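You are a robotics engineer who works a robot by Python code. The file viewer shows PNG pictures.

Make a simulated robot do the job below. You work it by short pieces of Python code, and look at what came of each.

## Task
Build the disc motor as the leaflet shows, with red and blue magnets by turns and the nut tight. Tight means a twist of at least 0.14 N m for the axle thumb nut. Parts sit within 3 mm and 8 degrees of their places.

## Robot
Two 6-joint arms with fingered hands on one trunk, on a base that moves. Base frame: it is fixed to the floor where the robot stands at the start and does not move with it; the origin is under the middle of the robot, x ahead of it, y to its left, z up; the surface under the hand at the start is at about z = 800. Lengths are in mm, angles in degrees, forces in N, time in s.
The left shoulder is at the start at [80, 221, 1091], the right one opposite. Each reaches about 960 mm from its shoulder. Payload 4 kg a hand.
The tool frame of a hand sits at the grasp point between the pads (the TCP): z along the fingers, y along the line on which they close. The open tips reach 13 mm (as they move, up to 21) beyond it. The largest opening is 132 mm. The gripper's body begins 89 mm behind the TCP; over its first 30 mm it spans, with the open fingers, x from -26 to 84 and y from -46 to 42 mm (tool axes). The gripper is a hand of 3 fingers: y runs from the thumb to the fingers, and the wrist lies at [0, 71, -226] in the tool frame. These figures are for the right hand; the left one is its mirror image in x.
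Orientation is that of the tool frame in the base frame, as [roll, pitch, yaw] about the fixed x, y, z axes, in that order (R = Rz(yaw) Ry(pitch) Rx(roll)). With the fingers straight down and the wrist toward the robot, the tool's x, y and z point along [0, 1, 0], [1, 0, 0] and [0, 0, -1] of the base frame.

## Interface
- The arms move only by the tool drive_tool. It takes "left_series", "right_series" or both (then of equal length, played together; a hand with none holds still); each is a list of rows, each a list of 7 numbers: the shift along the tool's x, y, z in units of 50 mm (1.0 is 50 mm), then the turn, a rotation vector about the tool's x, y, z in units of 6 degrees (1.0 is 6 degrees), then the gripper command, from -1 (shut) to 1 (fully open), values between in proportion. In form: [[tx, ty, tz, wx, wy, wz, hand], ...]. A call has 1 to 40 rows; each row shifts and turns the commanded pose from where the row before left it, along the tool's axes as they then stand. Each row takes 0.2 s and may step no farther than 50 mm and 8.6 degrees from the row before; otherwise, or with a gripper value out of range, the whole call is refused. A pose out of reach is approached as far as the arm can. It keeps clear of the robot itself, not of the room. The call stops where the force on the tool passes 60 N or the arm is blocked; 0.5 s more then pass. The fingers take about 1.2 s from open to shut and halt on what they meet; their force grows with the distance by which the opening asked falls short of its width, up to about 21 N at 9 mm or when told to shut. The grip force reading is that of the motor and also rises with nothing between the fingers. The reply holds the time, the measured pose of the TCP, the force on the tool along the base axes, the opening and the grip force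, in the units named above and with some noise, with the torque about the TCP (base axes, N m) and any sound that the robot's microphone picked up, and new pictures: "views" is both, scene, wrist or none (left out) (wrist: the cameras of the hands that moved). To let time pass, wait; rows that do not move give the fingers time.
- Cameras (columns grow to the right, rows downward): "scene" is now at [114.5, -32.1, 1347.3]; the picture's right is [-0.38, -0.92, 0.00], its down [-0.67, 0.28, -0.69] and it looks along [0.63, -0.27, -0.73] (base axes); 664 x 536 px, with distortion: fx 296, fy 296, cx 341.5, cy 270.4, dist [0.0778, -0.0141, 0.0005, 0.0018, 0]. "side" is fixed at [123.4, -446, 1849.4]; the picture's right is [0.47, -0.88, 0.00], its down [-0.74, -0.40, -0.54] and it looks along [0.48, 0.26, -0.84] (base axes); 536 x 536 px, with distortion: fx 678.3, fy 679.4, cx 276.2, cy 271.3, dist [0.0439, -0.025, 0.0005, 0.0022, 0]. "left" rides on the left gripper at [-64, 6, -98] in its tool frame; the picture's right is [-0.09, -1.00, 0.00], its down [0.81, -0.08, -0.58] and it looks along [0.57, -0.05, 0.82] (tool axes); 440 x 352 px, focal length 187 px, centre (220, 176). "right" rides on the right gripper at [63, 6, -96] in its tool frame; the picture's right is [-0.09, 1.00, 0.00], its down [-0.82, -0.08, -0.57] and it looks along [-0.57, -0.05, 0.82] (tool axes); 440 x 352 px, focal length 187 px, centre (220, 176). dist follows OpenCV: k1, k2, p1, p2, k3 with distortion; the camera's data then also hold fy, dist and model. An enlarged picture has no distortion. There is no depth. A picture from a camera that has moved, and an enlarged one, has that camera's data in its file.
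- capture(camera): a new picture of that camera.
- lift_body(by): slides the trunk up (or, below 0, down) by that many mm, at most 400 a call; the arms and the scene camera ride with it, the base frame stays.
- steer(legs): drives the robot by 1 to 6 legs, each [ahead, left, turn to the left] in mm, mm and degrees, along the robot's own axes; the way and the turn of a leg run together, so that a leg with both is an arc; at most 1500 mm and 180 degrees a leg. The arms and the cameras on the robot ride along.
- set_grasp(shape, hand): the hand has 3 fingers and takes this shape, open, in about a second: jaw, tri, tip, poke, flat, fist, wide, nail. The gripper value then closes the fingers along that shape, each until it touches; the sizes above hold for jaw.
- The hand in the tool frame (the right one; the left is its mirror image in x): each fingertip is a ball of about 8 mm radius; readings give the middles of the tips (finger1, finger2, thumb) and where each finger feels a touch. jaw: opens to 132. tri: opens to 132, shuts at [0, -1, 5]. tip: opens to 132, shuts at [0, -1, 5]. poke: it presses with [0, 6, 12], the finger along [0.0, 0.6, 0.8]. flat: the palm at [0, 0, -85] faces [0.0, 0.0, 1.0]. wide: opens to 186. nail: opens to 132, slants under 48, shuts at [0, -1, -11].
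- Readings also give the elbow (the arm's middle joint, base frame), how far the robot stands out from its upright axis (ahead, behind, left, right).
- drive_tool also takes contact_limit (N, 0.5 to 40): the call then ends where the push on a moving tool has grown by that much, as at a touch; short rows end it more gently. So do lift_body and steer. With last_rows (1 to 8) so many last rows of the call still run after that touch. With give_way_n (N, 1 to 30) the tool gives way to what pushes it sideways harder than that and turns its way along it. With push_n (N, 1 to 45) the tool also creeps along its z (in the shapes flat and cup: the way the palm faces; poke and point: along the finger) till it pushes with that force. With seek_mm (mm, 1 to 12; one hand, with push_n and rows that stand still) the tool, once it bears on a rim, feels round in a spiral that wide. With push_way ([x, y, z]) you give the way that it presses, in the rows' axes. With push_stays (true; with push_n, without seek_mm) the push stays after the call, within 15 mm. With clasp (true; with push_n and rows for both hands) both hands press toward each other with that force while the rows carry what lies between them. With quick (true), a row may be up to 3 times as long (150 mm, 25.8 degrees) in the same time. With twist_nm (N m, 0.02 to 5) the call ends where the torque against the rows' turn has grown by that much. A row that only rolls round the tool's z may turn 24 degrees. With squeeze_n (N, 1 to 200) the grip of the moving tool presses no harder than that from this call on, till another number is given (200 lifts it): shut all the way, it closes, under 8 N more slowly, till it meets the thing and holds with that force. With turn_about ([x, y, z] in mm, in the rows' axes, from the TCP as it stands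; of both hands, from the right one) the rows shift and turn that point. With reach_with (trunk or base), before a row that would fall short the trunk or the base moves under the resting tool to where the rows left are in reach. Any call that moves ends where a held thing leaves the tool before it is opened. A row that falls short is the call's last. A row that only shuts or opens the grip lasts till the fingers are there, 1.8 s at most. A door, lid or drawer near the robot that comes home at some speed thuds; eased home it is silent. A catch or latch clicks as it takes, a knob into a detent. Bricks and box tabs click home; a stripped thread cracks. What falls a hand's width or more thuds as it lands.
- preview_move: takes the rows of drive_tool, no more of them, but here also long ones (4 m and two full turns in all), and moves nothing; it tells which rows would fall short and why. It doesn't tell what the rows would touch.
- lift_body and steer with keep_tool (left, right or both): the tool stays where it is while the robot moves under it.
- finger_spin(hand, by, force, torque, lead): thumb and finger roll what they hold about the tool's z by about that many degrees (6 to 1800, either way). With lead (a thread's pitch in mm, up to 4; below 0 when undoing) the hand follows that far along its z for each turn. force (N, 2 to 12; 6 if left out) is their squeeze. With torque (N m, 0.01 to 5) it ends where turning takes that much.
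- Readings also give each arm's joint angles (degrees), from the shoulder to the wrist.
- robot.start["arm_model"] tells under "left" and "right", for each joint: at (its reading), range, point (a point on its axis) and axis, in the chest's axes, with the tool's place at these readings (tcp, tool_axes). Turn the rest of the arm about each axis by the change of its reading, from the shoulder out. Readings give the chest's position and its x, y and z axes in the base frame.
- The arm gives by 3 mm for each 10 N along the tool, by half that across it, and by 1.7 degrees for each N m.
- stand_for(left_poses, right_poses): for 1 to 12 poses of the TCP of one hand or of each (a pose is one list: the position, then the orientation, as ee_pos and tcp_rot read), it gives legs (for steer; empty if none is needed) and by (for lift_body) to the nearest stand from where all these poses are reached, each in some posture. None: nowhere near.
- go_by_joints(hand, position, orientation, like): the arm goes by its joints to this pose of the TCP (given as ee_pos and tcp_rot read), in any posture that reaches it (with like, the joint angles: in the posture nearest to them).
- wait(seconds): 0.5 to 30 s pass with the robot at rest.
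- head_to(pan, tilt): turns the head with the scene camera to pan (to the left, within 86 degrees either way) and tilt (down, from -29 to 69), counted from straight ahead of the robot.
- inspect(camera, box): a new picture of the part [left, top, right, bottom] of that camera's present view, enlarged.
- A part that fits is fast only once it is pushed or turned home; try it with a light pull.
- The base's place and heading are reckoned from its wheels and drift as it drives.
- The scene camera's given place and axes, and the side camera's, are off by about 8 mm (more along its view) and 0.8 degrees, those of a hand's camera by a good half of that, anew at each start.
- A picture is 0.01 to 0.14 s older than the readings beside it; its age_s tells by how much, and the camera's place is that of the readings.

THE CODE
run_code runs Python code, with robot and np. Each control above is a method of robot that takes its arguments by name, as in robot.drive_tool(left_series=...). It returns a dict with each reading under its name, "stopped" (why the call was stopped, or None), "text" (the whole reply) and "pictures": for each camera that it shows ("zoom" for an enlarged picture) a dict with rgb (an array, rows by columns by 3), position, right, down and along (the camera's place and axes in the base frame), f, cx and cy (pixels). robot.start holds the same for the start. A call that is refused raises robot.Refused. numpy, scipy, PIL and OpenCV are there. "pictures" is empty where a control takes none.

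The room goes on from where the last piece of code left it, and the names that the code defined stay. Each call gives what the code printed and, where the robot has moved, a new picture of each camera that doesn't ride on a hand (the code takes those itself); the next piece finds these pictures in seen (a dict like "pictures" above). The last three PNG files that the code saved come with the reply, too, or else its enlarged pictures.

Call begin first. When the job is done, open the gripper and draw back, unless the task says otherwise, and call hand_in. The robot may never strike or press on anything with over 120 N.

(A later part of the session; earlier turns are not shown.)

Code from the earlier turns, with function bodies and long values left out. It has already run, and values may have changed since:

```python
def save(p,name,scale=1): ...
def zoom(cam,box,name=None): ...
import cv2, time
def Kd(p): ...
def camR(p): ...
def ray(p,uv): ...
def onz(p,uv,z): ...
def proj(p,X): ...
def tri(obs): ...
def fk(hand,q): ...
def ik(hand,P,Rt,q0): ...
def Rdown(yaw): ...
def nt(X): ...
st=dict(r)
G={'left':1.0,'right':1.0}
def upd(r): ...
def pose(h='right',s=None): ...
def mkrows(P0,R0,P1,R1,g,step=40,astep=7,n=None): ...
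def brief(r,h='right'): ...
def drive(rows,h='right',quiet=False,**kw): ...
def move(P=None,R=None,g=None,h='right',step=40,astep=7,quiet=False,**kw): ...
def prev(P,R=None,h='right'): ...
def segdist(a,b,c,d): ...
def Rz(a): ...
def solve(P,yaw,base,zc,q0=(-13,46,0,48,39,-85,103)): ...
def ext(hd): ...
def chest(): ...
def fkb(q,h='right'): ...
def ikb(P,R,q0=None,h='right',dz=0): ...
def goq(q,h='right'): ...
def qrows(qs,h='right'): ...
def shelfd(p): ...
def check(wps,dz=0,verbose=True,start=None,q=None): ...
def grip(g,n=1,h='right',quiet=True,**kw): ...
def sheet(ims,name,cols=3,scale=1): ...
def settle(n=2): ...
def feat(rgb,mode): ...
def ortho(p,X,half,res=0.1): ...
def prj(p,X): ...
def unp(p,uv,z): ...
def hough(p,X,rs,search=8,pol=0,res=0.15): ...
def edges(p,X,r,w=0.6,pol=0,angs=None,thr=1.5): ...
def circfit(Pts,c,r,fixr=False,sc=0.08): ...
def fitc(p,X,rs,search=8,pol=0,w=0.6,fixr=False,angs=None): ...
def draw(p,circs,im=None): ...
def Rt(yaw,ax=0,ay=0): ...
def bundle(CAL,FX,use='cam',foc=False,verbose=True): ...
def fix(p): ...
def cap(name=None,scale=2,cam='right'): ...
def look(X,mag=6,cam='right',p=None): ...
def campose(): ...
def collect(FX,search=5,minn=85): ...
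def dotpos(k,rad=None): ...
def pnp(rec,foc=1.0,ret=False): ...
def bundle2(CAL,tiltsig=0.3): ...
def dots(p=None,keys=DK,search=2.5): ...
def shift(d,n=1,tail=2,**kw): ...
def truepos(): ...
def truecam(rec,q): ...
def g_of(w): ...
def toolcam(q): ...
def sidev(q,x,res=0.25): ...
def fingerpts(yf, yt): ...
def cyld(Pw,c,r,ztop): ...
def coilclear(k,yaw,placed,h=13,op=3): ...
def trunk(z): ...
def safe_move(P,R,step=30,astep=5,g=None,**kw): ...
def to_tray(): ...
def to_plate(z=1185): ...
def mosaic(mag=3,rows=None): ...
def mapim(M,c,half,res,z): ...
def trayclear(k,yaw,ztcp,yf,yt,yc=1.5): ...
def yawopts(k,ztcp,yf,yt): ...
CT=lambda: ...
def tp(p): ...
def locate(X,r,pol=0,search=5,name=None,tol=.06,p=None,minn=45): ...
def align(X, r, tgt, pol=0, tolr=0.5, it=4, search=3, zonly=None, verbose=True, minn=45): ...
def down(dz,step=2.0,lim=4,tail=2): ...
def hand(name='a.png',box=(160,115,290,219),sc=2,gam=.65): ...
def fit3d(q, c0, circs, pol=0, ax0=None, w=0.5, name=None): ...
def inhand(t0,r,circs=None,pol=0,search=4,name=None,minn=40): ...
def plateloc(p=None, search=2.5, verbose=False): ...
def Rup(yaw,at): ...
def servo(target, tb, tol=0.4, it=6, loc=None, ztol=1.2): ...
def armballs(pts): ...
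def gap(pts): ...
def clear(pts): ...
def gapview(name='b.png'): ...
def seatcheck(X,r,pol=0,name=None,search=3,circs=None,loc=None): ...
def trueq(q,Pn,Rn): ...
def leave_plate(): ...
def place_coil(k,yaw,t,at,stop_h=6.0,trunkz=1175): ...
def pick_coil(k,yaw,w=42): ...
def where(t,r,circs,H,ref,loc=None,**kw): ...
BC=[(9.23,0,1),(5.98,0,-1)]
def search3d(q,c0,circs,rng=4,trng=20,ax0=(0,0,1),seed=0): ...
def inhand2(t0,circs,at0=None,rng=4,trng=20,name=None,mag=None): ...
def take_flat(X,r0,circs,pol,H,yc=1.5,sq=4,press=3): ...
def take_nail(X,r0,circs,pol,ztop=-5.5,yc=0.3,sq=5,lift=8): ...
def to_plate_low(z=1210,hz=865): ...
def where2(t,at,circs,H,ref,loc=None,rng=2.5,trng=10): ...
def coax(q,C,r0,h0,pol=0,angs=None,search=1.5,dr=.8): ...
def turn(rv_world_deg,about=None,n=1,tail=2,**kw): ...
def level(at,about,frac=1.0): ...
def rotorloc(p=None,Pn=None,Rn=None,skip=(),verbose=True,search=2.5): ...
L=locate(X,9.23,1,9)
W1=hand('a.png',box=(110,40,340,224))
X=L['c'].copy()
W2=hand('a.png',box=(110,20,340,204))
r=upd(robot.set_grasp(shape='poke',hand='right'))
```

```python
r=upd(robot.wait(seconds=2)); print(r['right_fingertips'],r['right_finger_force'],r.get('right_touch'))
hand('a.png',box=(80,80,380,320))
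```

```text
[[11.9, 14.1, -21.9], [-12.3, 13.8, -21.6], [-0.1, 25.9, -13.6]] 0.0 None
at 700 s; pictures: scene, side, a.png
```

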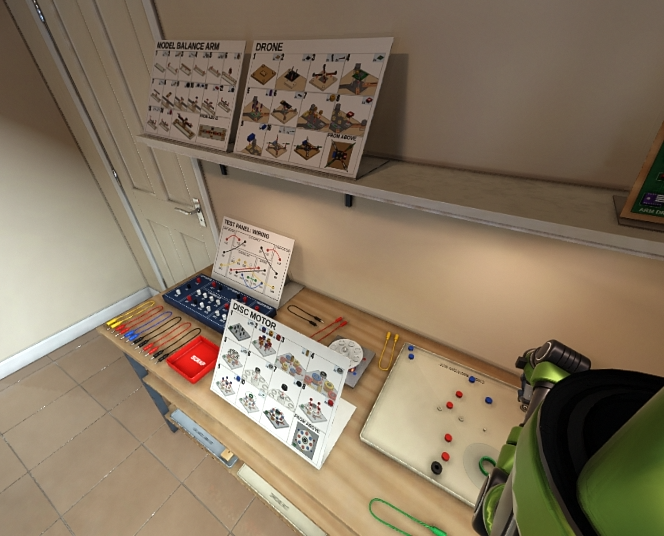

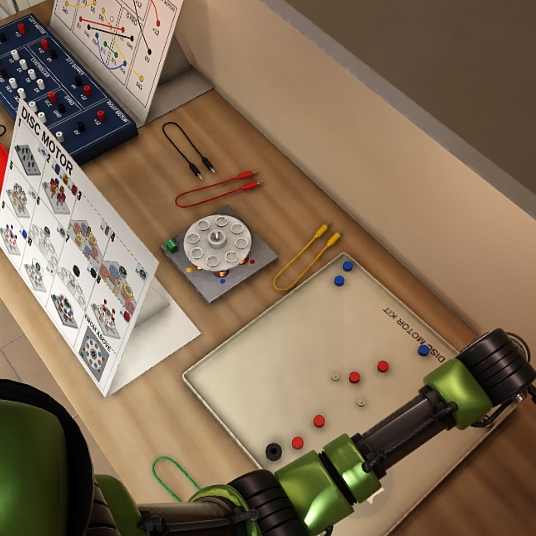

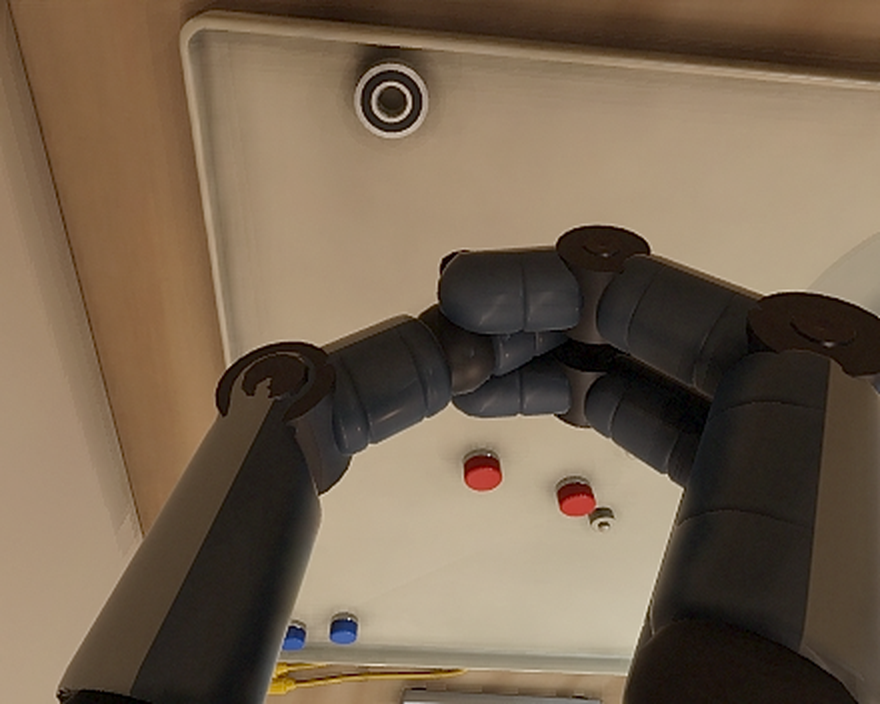

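```python
r=upd(robot.set_grasp(shape='tip',hand='right')); G['right']=1; r=upd(robot.wait(seconds=1.5)); print(r['right_fingertips'],r['right_finger_force'],r['right_grip_width'],r.get('right_touch'))
hand('a.png',box=(40,60,400,348))
```

```text
[[12.4, 74.5, 4.2], [-11.8, 74.7, 4.8], [0.0, -74.6, 3.3]] 0.0 130.9 None
at 702 s; pictures: scene, side, a.png
```

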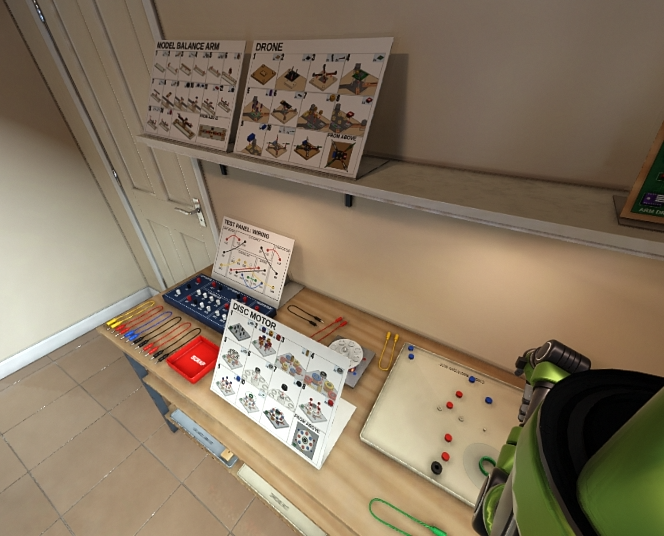

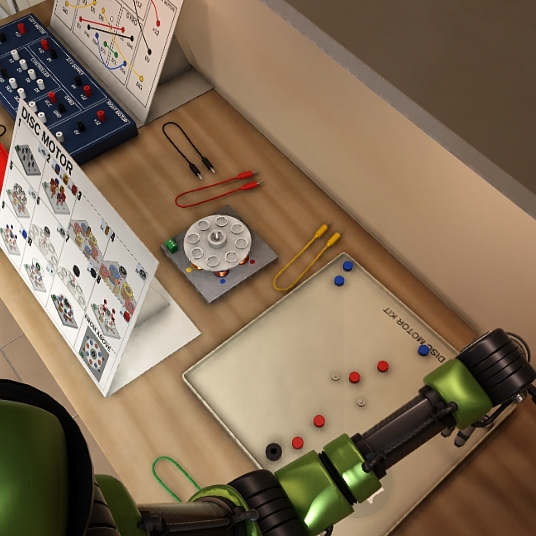

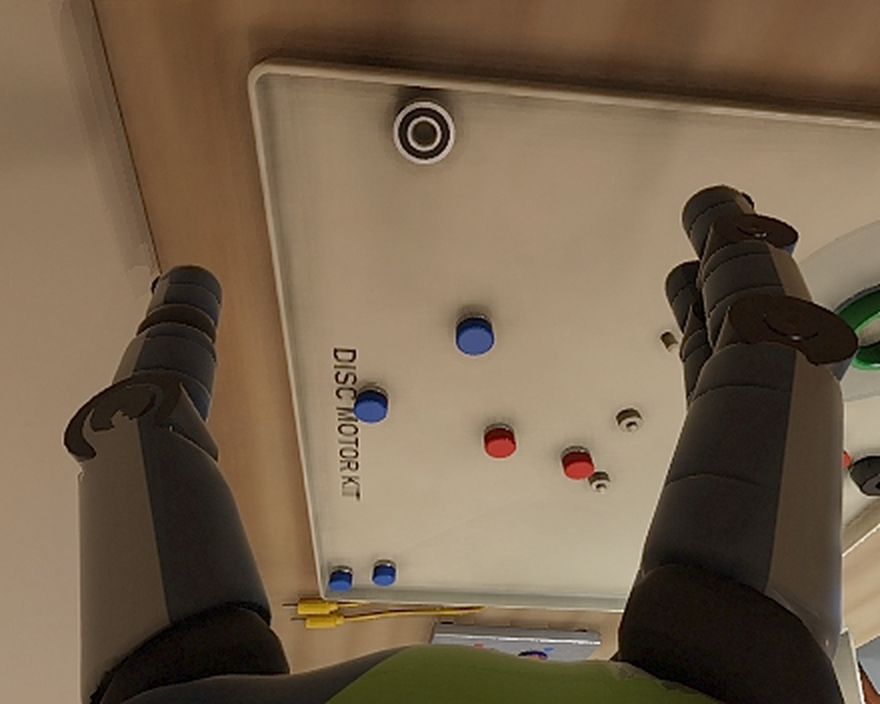

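```python
r=upd(robot.set_grasp(shape='poke',hand='right')); G['right']=1; r=upd(robot.wait(seconds=1.0)); print(r['right_fingertips'],r['right_finger_force'],r['right_grip_width'],r.get('right_touch'))
hand('a.png',box=(80,80,380,320))
```

```text
[[11.8, 14.0, -21.0], [-12.4, 13.0, -21.2], [0.7, 25.9, -13.2]] 0.1 0.0 None
at 705 s; pictures: scene, side, a.png
```

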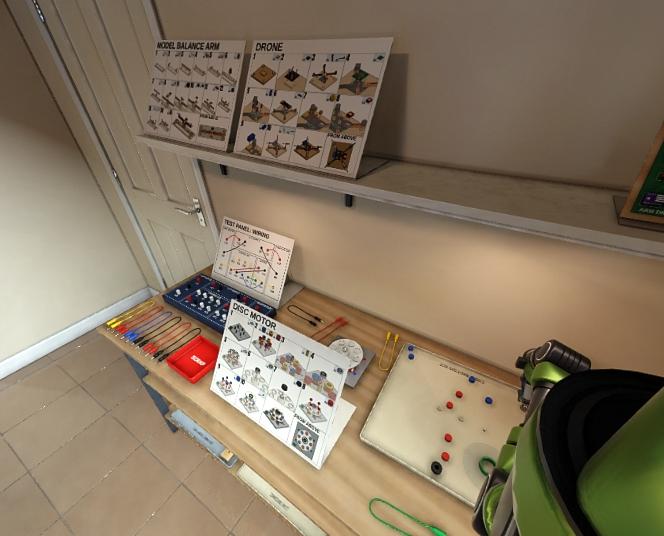

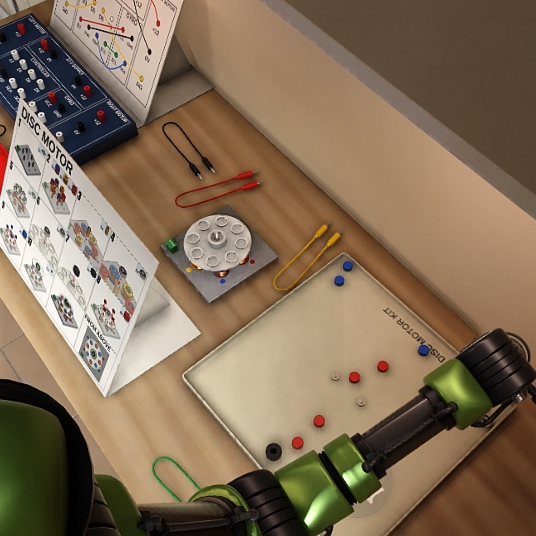

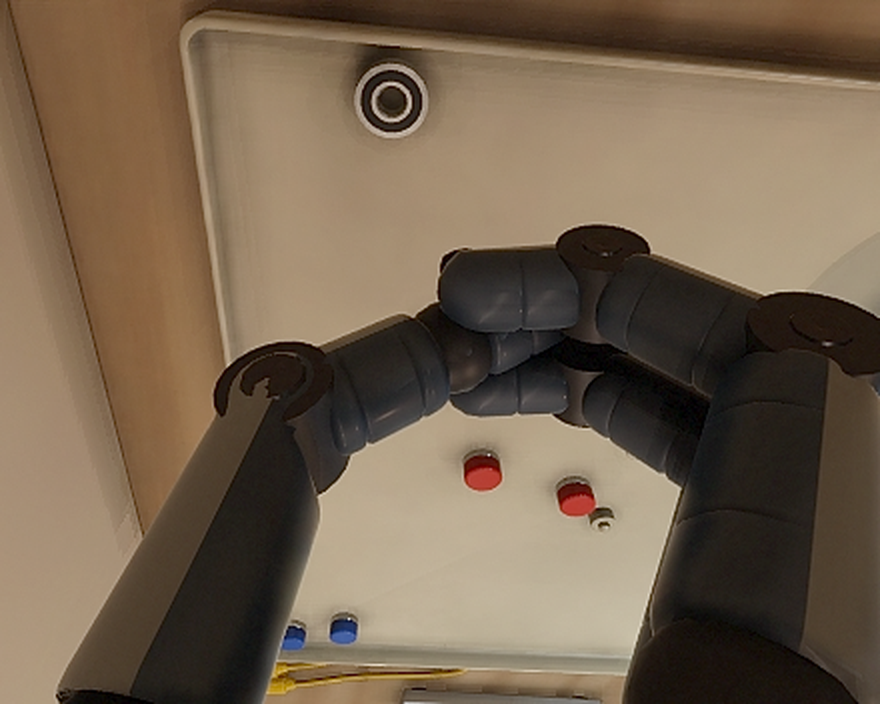

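```python
r=upd(robot.set_grasp(shape='tip',hand='right')); G['right']=1; r=grip(g_of(120),2); th_=np.array([0,-69,3.7]); print(r['right_fingertips'])
R=Rt(-100,-7,0); print('finger rise',(R@np.array([0,138,0]))[2])
if (R@np.array([0,1,0]))[2]<0: R=Rt(-100,7,0)
safe_move(X+[0,0,30]-R@th_,R,step=10,astep=3); settle()
th_=np.mean([settle(1)['right_fingertips'][2] for i in range(2)],0); print(th_)
L=locate(X,9.23,1,5); print(L['t'],L['n'],'thumb rel bearing',L['P']+L['R']@th_-L['c'])
hand('a.png',box=(20,60,260,252))
```

```text
[[11.6, 68.6, 4.5], [-11.9, 67.9, 5.1], [0.1, -67.8, 4.1]]
finger rise 16.81796938991037
[ -0.1 -69.    3.8]
[  1.7  -71.48  31.7 ] 120 thumb rel bearing [ 1.04  1.51 28.01]
at 710 s; pictures: scene, side, a.png
```

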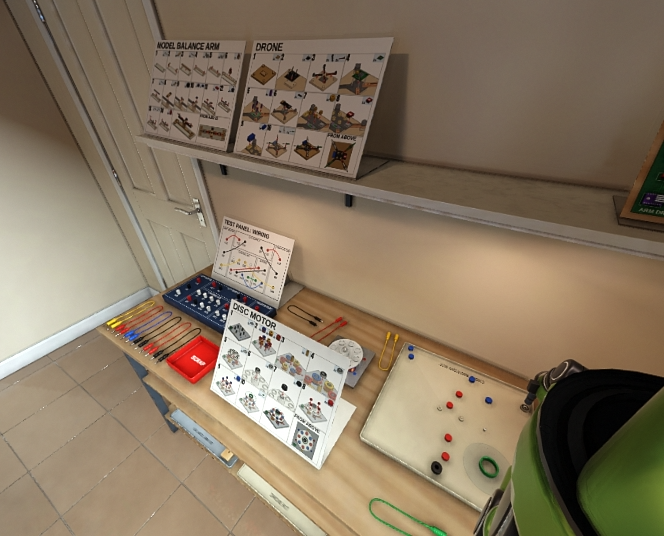

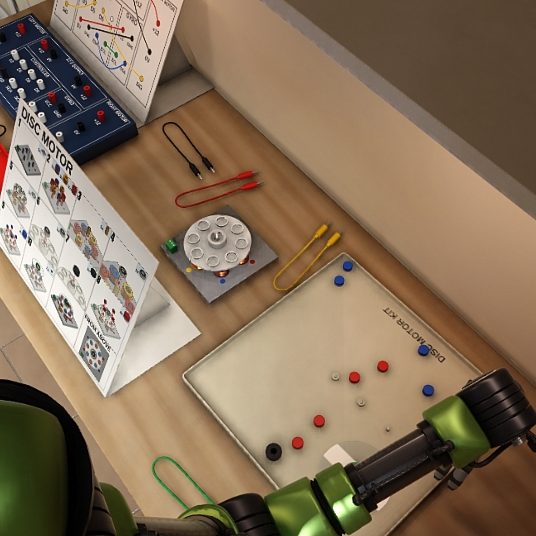

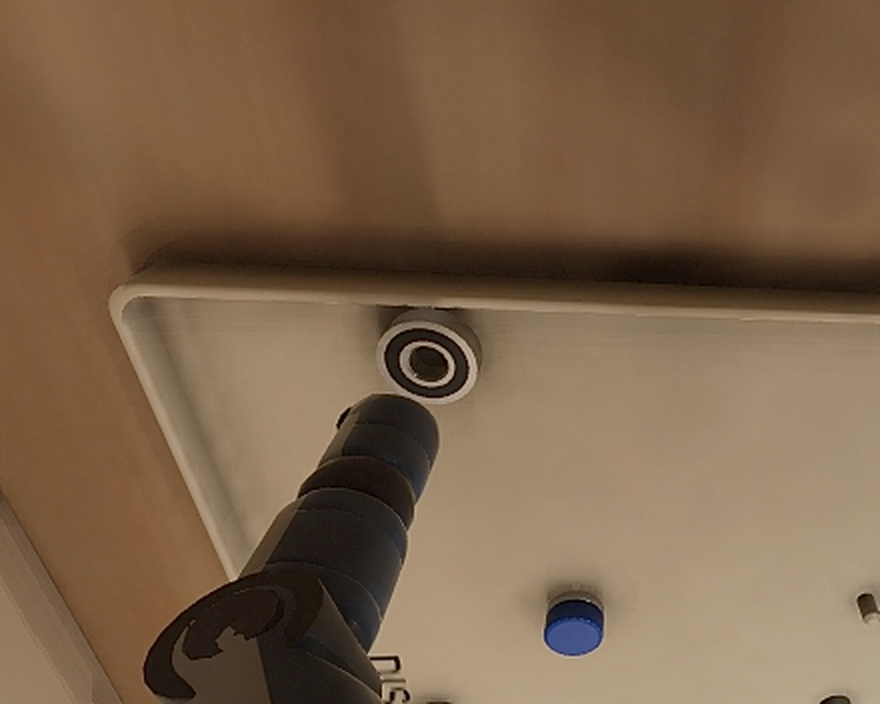

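```python
shift([-1,-1.5,0]); r=down(15,3,lim=3); r=down(9,0.6,lim=2.5); brief(r)
R=pose()[1]; way=[float(x) for x in R.T@np.array([0,0,-1.])]; d=R.T@np.array([-0.25,0.97,0])*2/50
r=drive([[0,0,0,0,0,0,G['right']]]*3+[[*map(float,d),0,0,0,G['right']]]*16+[[0,0,0,0,0,0,G['right']]]*2,push_n=3,push_way=way)
hand('b.png',box=(20,60,260,252))
shift([0,0,35],n=6)
L=locate(X+[-8,31,0],9.23,1,12); print(L['c'],L['n']); hand('a.png',box=(20,60,260,252))
```

```text
down 15 went 14.7 F [0.0, 0.0, -0.1] stop None
  down 9 went 5.9 F [0.1, 0.0, 1.1] stop stopped in row 15 (right hand): the force on the tool changed by as much as was asked; the commanded pose now lies on the row's line, as far along as the tool got
t 715.8 pos [552.6, -542.1, 831.1] rot [173.7, 0.3, -100.0] F [0.1, 0.0, 1.1] M [-0.02, -0.09, -0.02] w 120.5 gf 0.1 stop stopped in row 15 (right hand): the force on the tool changed by as much as was asked; the commanded pose now lies on the row's line, as far along as the tool got
   > right_touch: [-, -, [1.4, -76.0, 10.4]]
t 720.2 pos [543.5, -510.7, 823.6] rot [173.6, 0.3, -99.9] F [-0.3, -0.1, 1.8] M [-0.02, -0.07, 0.0] w 120.6 gf 0.0 stop None
   > right_touch: [-, -, [1.6, -71.6, 11.8]]
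Traceback (most recent call last):
  File "code100", line 7, in <module>
    L=locate(X+[-8,31,0],9.23,1,12); print(L['c'],L['n']); hand('a.png',box=(20,60,260,252))
  File "code48", line 33, in locate
    assert f and f['n']>minn,('no fit',f and f['n'])
           ^^^^^^^^^^^^^^^^^
AssertionError: ('no fit', 14)
at 722 s; pictures: scene, side, b.png
```

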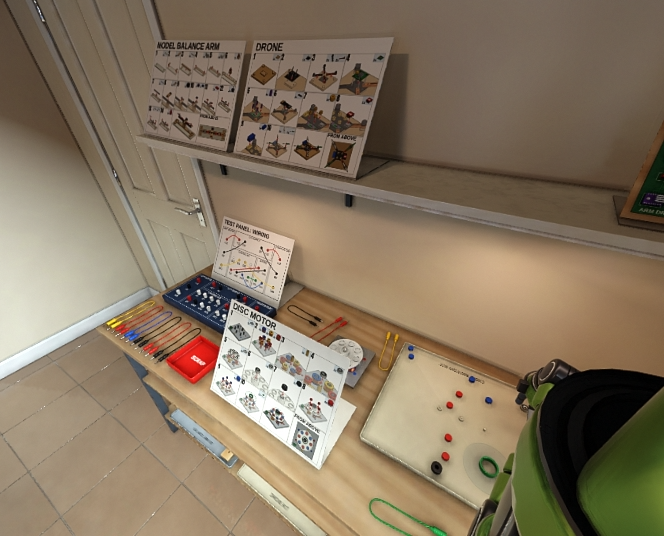

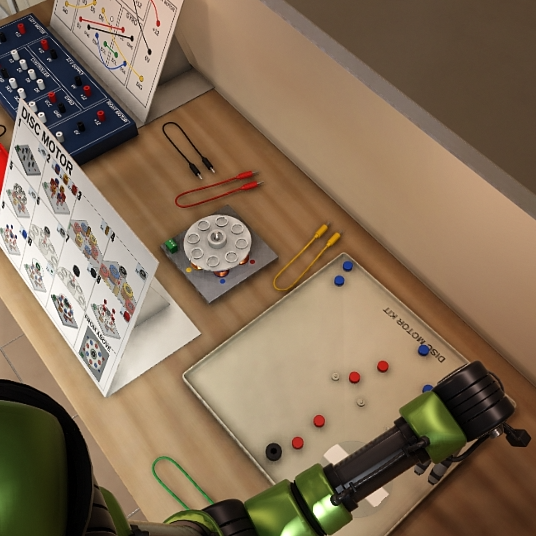

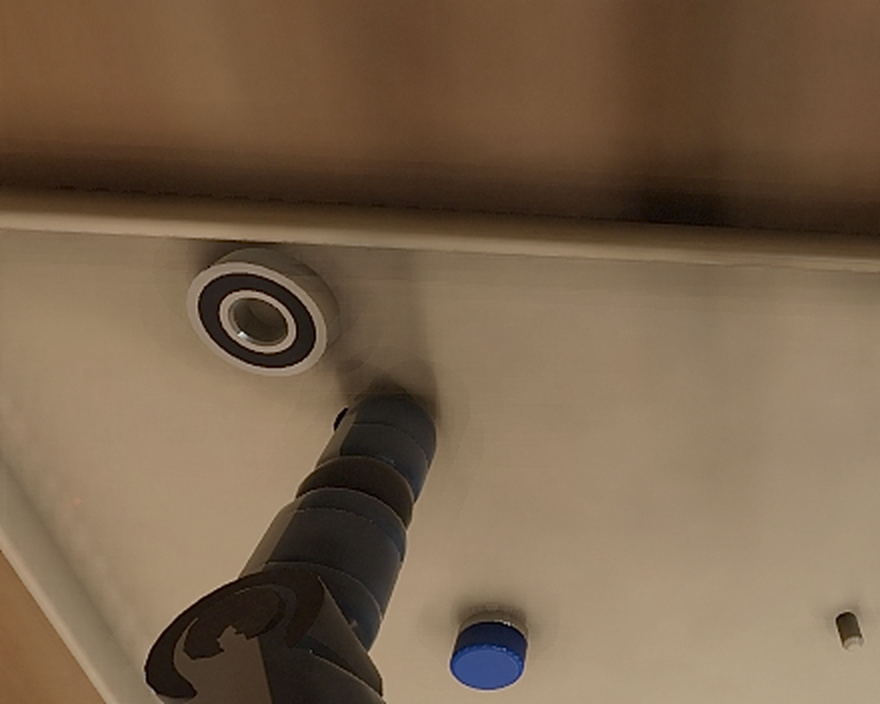

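```python
L=locate(X+[8,5,0],9.23,1,12); print(L['c'],L['n']); W3=hand('a.png',box=(20,20,260,212))
# rim inner edge line from the two ortho views
RIM0=np.array([640-55+ (700-617)/1.4*.25, -555+55-352/1.4*.25]); RIM1=np.array([640-55+(1020-617)/1.4*.25,-555+55-472/1.4*.25]); u_=(RIM1-RIM0)/np.linalg.norm(RIM1-RIM0); nW=np.array([-u_[1],u_[0]])
print(RIM0,RIM1,np.degrees(np.arctan2(u_[1],u_[0])),'dist before',(X[:2]-RIM0)@nW,'now',(L['c'][:2]-RIM0)@nW)
save(ortho(W3,np.array([640,-555,817]),55,0.25),'b.png',1.4)
```

```text
[ 620.06 -553.14  811.82] 120
[ 599.82 -562.86] [ 656.96 -584.29] -20.55604521958345 dist before 17.239914662404377 now 16.205567346533023
at 722 s; pictures: a.png, b.png
```

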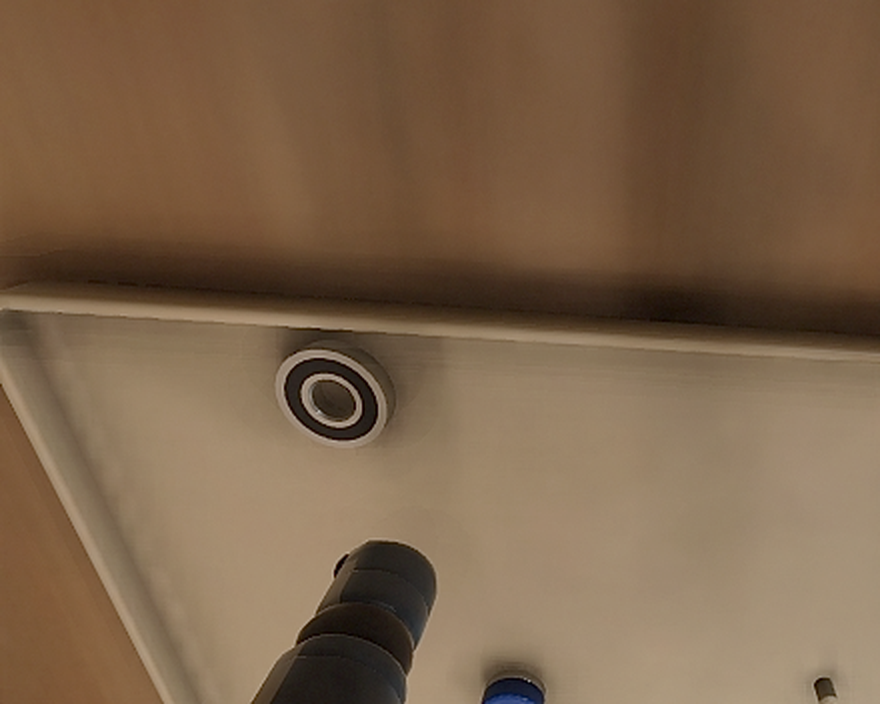

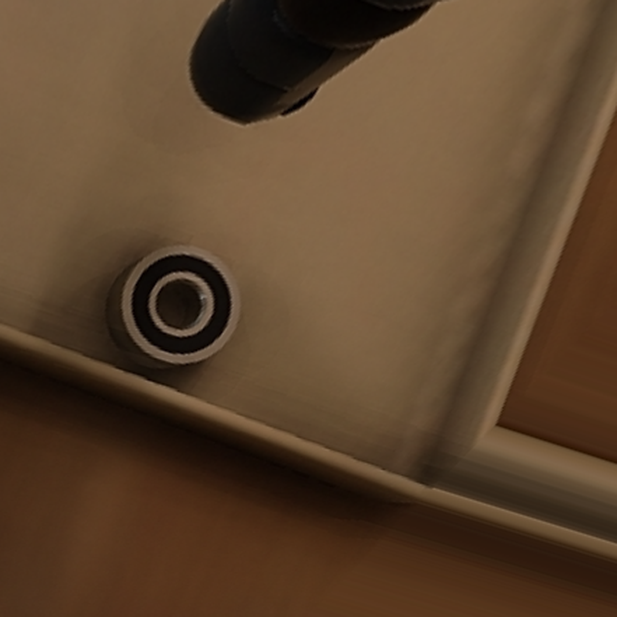

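```python
X=L['c'].copy()
safe_move([600,-530,865],Rt(-102),step=10,astep=3)
r=upd(robot.set_grasp(shape='nail',hand='right')); G['right']=1; r=grip(g_of(27),2)
R=Rt(-110); safe_move(X+[0,0,22]-R@np.array([6.2,0,0]),R,step=8,astep=3); settle(); print(st['right_joint angles'],st['right_tcp_rot'])
L=align(X,9.23,(6.2,0.3,None),pol=1,tolr=.6)
r=down(L['t'][2]-7,2.5,lim=3); L=align(L['c'],9.23,(6.2,0.3,None),pol=1,tolr=.5,it=5)
r=down(L['t'][2]+6.5,1,lim=2.5); brief(r); L=locate(L['c'],9.23,1,3); print(L['t']); hand(box=(150,105,300,225))
```

```text
[70.7, 20.3, 0.0, 77.4, 8.7, -58.5, 166.3] [-179.9, -0.1, -109.9]
  tool [ 3.47 -0.67 21.14] n 120 d [1.85 2.14 0.  ]
  tool [ 5.85  0.62 20.98] n 120 d [-0.18  0.37  0.  ]
  down 13.975817697593904 went 12.8 F [0.4, 0.2, 0.4] stop None
  tool [6.83 1.62 8.47] n 120 d [-1.46 -0.19  0.  ]
  tool [5.67 0.87 7.92] n 120 d [-0.36  0.66  0.  ]
  tool [6.1  0.65 8.21] n 120 d [-0.3   0.18  0.  ]
  down 14.708090518438121 went 14.5 F [-0.2, -0.2, 0.2] stop None
t 736.7 pos [620.6, -547.9, 805.1] rot [-179.9, -0.1, -109.9] F [-0.2, -0.2, 0.2] M [-0.05, -0.02, -0.02] w 26.7 gf 0.1 stop None
[ 5.52 -0.93 -7.11]
at 737 s; pictures: scene, side, a.png
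```

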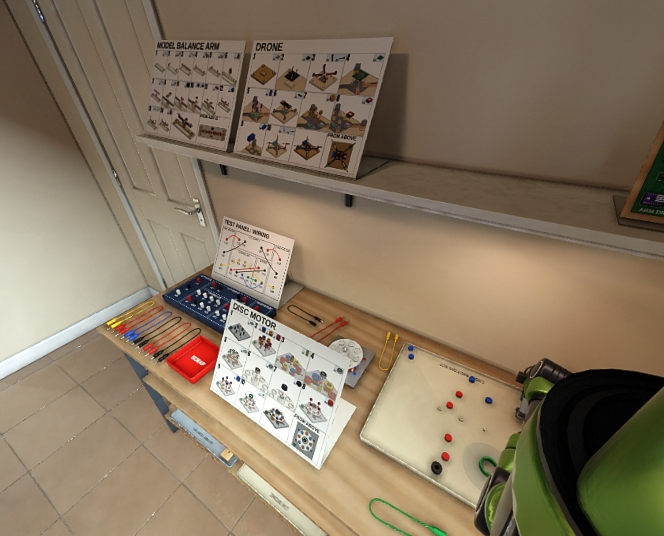

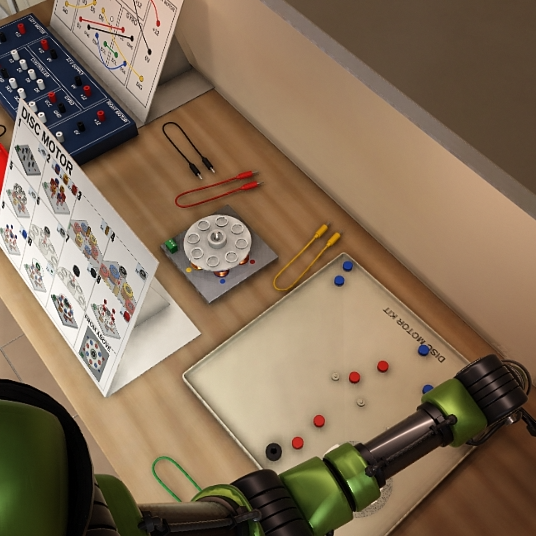

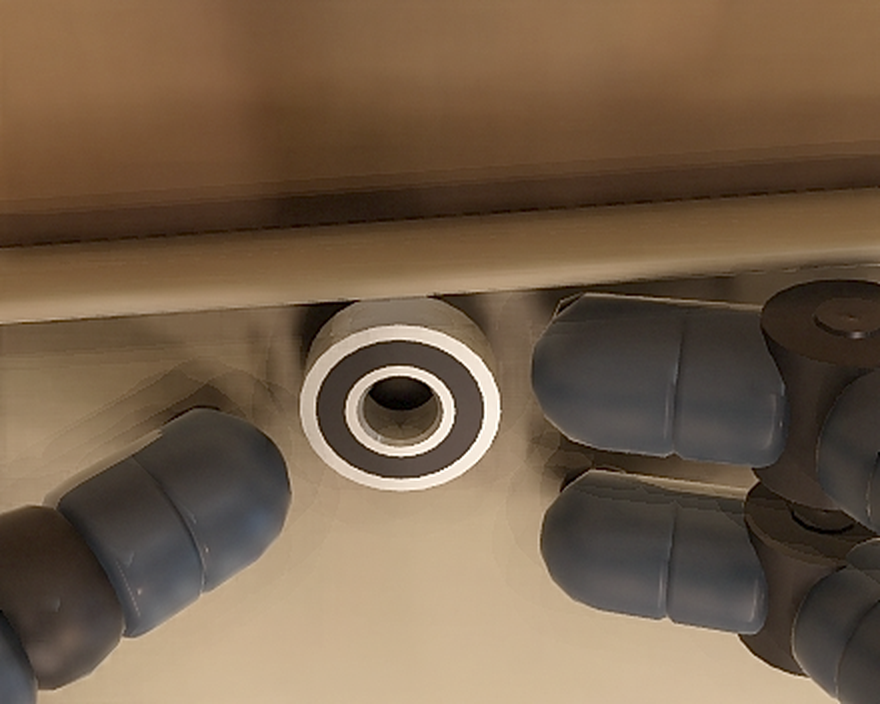

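```python
r=drive([[0,0,0,0,0,0,-1]]*3,squeeze_n=3); t,at,L=inhand2([4,0,-7],BC,None,5,10); hand('b.png',box=(150,105,300,225))
r=shift([nW[0]*22,nW[1]*22,1.0],n=11); brief(r); t,at,L=inhand2(t,BC,None,5,15); hand(box=(150,105,300,225))
```

```text
t 738.1 pos [620.5, -547.5, 805.4] rot [-179.9, -0.1, -109.9] F [0.2, -0.5, 0.5] M [-0.02, 0.0, 0.02] w 10.0 gf 3.1 stop None
   > right_touch: [[7.3, 10.9, -3.0], -, [1.5, -10.2, -5.7]]
  inhand [ 6.08 -0.17 -6.89] tilt(tool x,y) [ 0.16 -0.1 ] world [0.02 0.03] (221, 0.023) 47.2 z 811.8
t 739.7 pos [624.1, -538.6, 806.3] rot [-179.9, -0.1, -109.9] F [0.4, -0.6, 0.0] M [-0.01, -0.01, -0.01] w 8.8 gf 3.1 stop stopped in row 6 (right hand): the held thing left the tool; the commanded pose is now the measured one
  inhand [ 6.66  0.51 -2.24] tilt(tool x,y) [-2.26 12.7 ] world [-11.19   6.59] (75, 0.07) 20.1 z 807.3
at 740 s; pictures: scene, side, b.png, a.png
```

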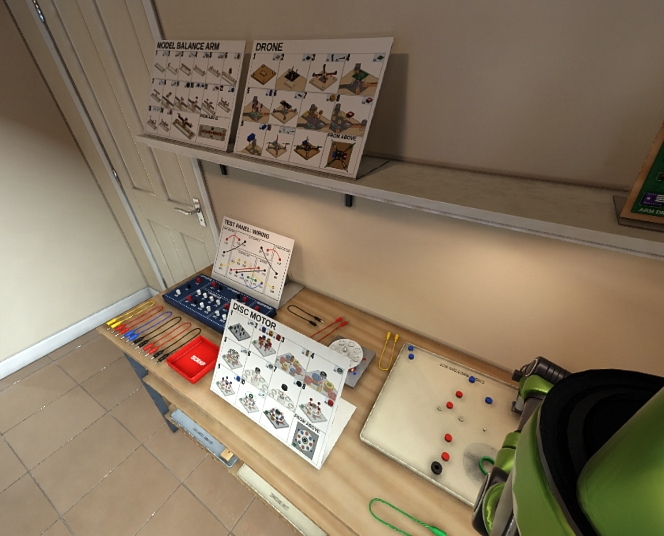

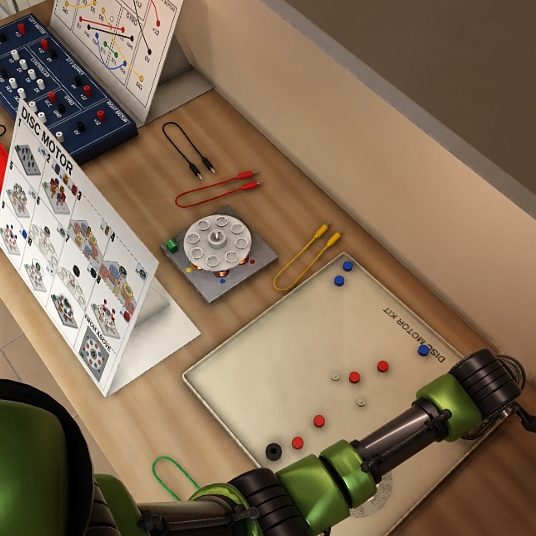

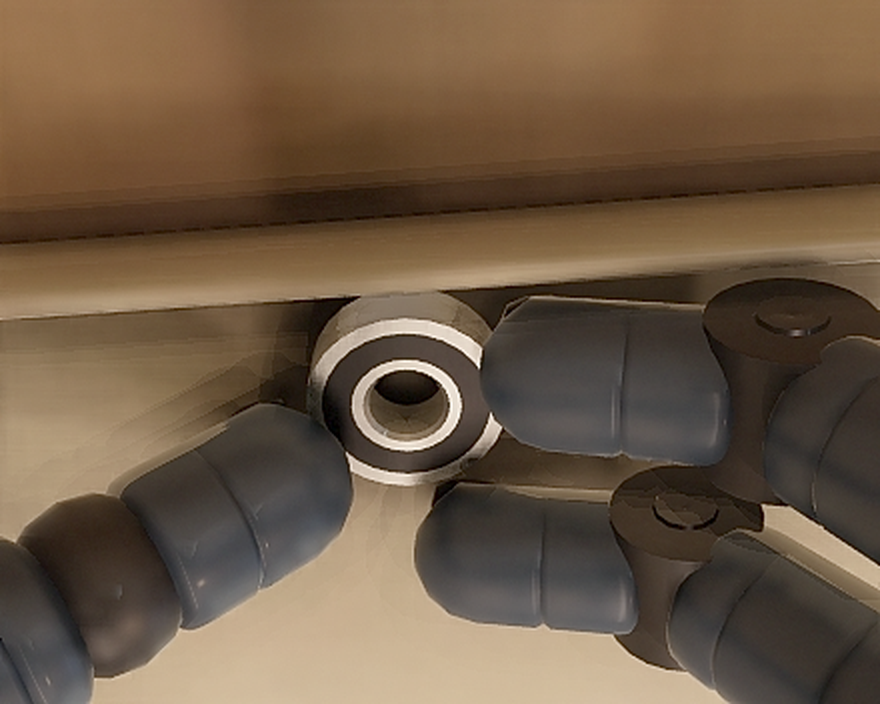

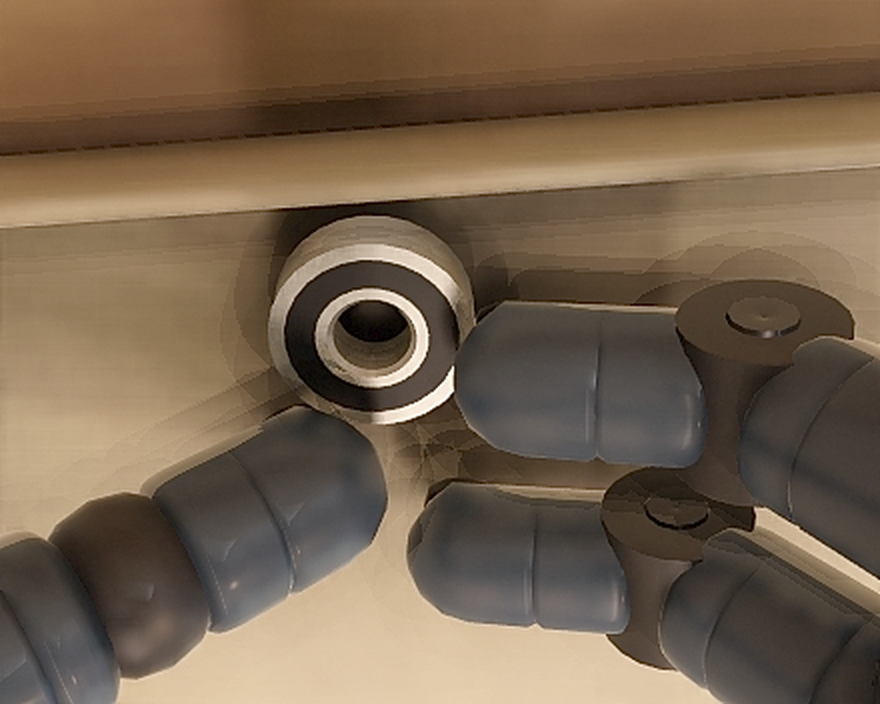

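```python
r=grip(g_of(28),2); r=shift([0,0,16],n=4)
L=locate(X+[0,2,0],9.23,1,7); X=L['c'].copy(); print(X,L['t'],'dist',(X[:2]-RIM0)@nW)
q=hand('b.png',box=(130,75,320,227)); im=np.ascontiguousarray(ortho(q,np.array([X[0],X[1],816.5]),40,0.1)); 
cv2.circle(im,(400,400),110,(0,255,0),1)
for dd in (15,20): a=np.array([400,400])+np.array([-nW[0],nW[1]])*dd*10; b=np.array([u_[0],-u_[1]])*300; cv2.line(im,tuple((a-b).astype(int)),tuple((a+b).astype(int)),(255,255,0),1)
save(im,'a.png')
```

```text
[ 624.37 -554.88  812.3 ] [16.22 -4.76  8.51] dist 16.09383217330019
at 742 s; pictures: scene, side, b.png, a.png
```

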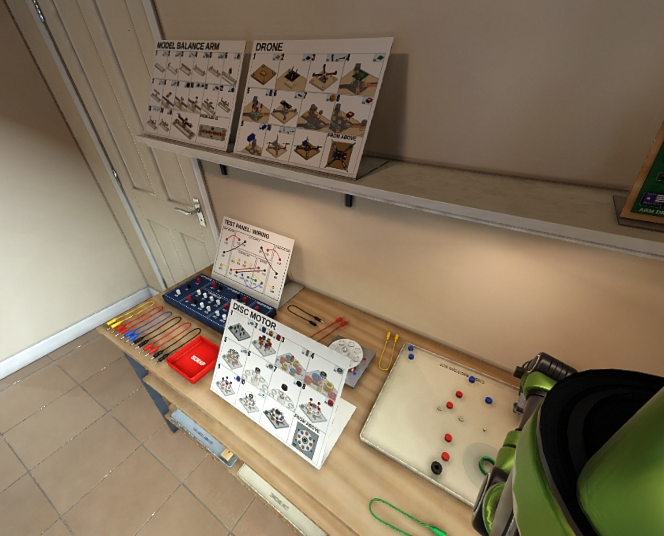

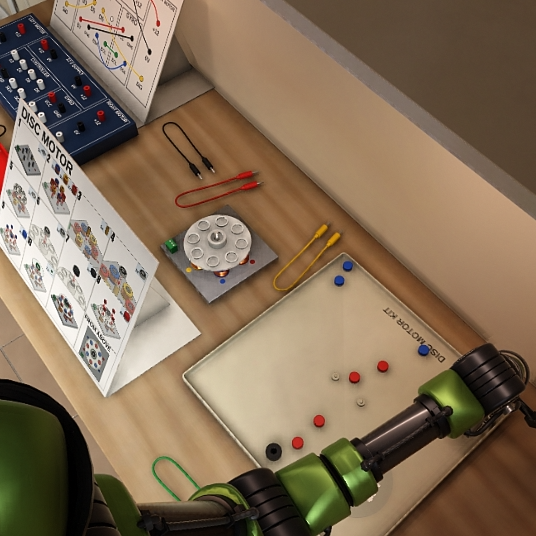

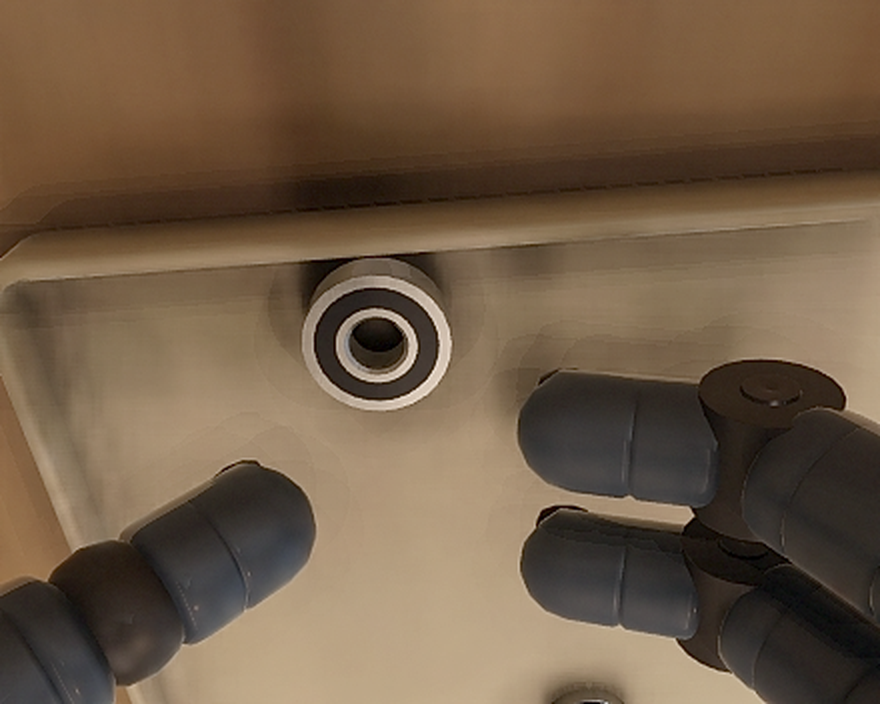

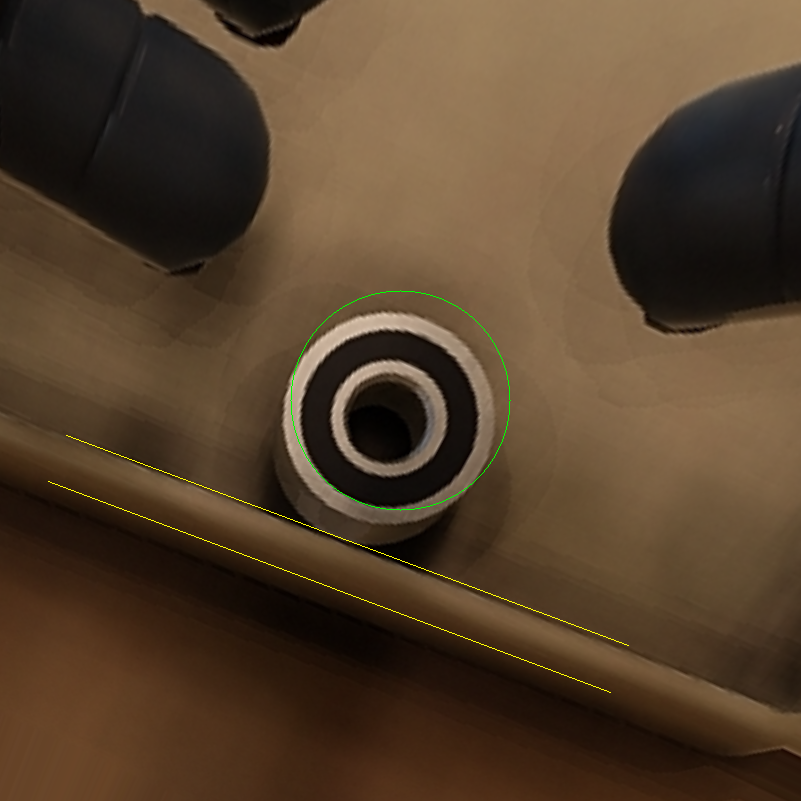

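```python
shift([0,0,22],n=4)
r=upd(robot.set_grasp(shape='tip',hand='right')); G['right']=1; r=grip(g_of(120),2)
U3=np.r_[u_,0]; N3=np.r_[nW,0]
R=Rt(-102,-7,0)
if (R@np.array([0,1,0]))[2]<0: R=Rt(-102,7,0)
goal=U3*22-N3*5.3
safe_move(X+goal+[0,0,24]-R@th_,R,step=10,astep=3); settle()
for i in range(5):
    L=locate(X,9.23,1,4); rel=L['P']+L['R']@th_-L['c']; d=goal-rel; d[2]=0; print(rel,d)
    if np.linalg.norm(d)<.6: break
    shift(d)
r=down(rel[2]-2.5,1.5,lim=2.5); brief(r)
L=locate(X,9.23,1,4); rel=L['P']+L['R']@th_-L['c']; print(rel@U3,rel@N3,rel[2]); hand('a.png',box=(20,80,220,240))
```

```text
[ 17.73 -13.25  23.77] [1.01 0.56 0.  ]
[ 18.56 -12.77  24.3 ] [0.17 0.09 0.  ]
  down 21.799881223830084 went 21.3 F [0.1, -1.0, 0.1] stop None
t 752.4 pos [576.5, -554.2, 827.2] rot [172.8, -0.2, -101.9] F [0.1, -1.0, 0.1] M [0.04, 0.01, 0.01] w 120.2 gf 0.0 stop None
22.781979894444326 -5.989996310785962 2.4678349787284333
at 752 s; pictures: scene, side, a.png
```

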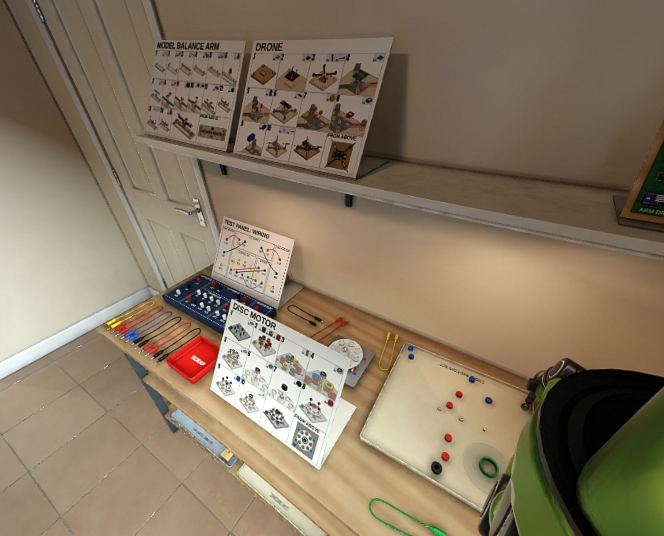

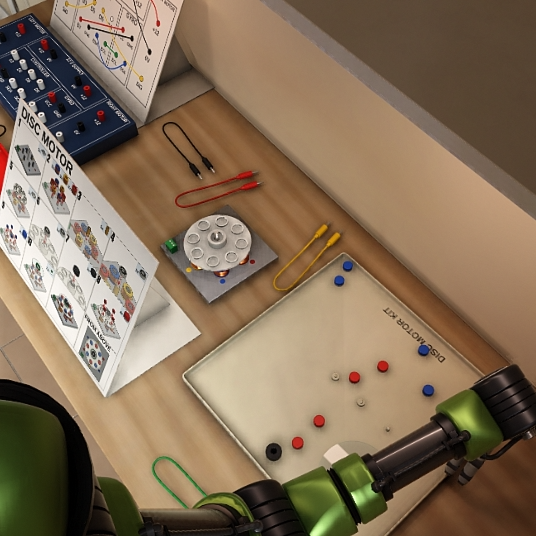

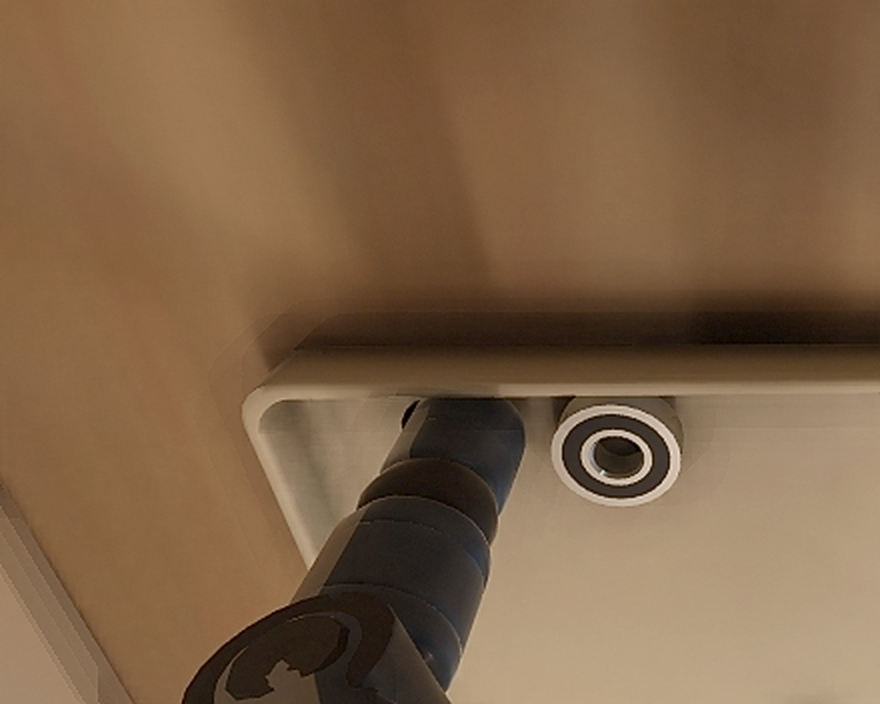

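```python
r=shift(-U3*18+N3*0.3,n=12,contact_limit=4); brief(r)
L=locate(X-U3*11+N3*4,9.23,1,8); print(L['c'],'dist',(L['c'][:2]-RIM0)@nW)
if not r['stopped']:
    r=shift(-U3*18+N3*2,n=12,contact_limit=4); brief(r)
    L=locate(L['c']-U3*10+N3*6,9.23,1,9,minn=30); print(L['c'],'dist',(L['c'][:2]-RIM0)@nW)
hand('a.png',box=(20,80,220,240))
```

```text
t 755.6 pos [561.2, -546.8, 826.7] rot [172.8, -0.2, -101.9] F [-0.1, -0.9, -0.2] M [0.02, -0.04, -0.03] w 120.1 gf 0.1 stop None
[ 613.64 -547.4   812.44] dist 19.32915240826993
t 758.7 pos [544.7, -539.1, 827.1] rot [172.8, -0.3, -101.9] F [-0.3, -0.6, -0.4] M [0.0, 0.0, 0.04] w 120.1 gf 0.0 stop None
[ 603.92 -536.11  812.24] dist 26.481641551644973
at 759 s; pictures: scene, side, a.png
```

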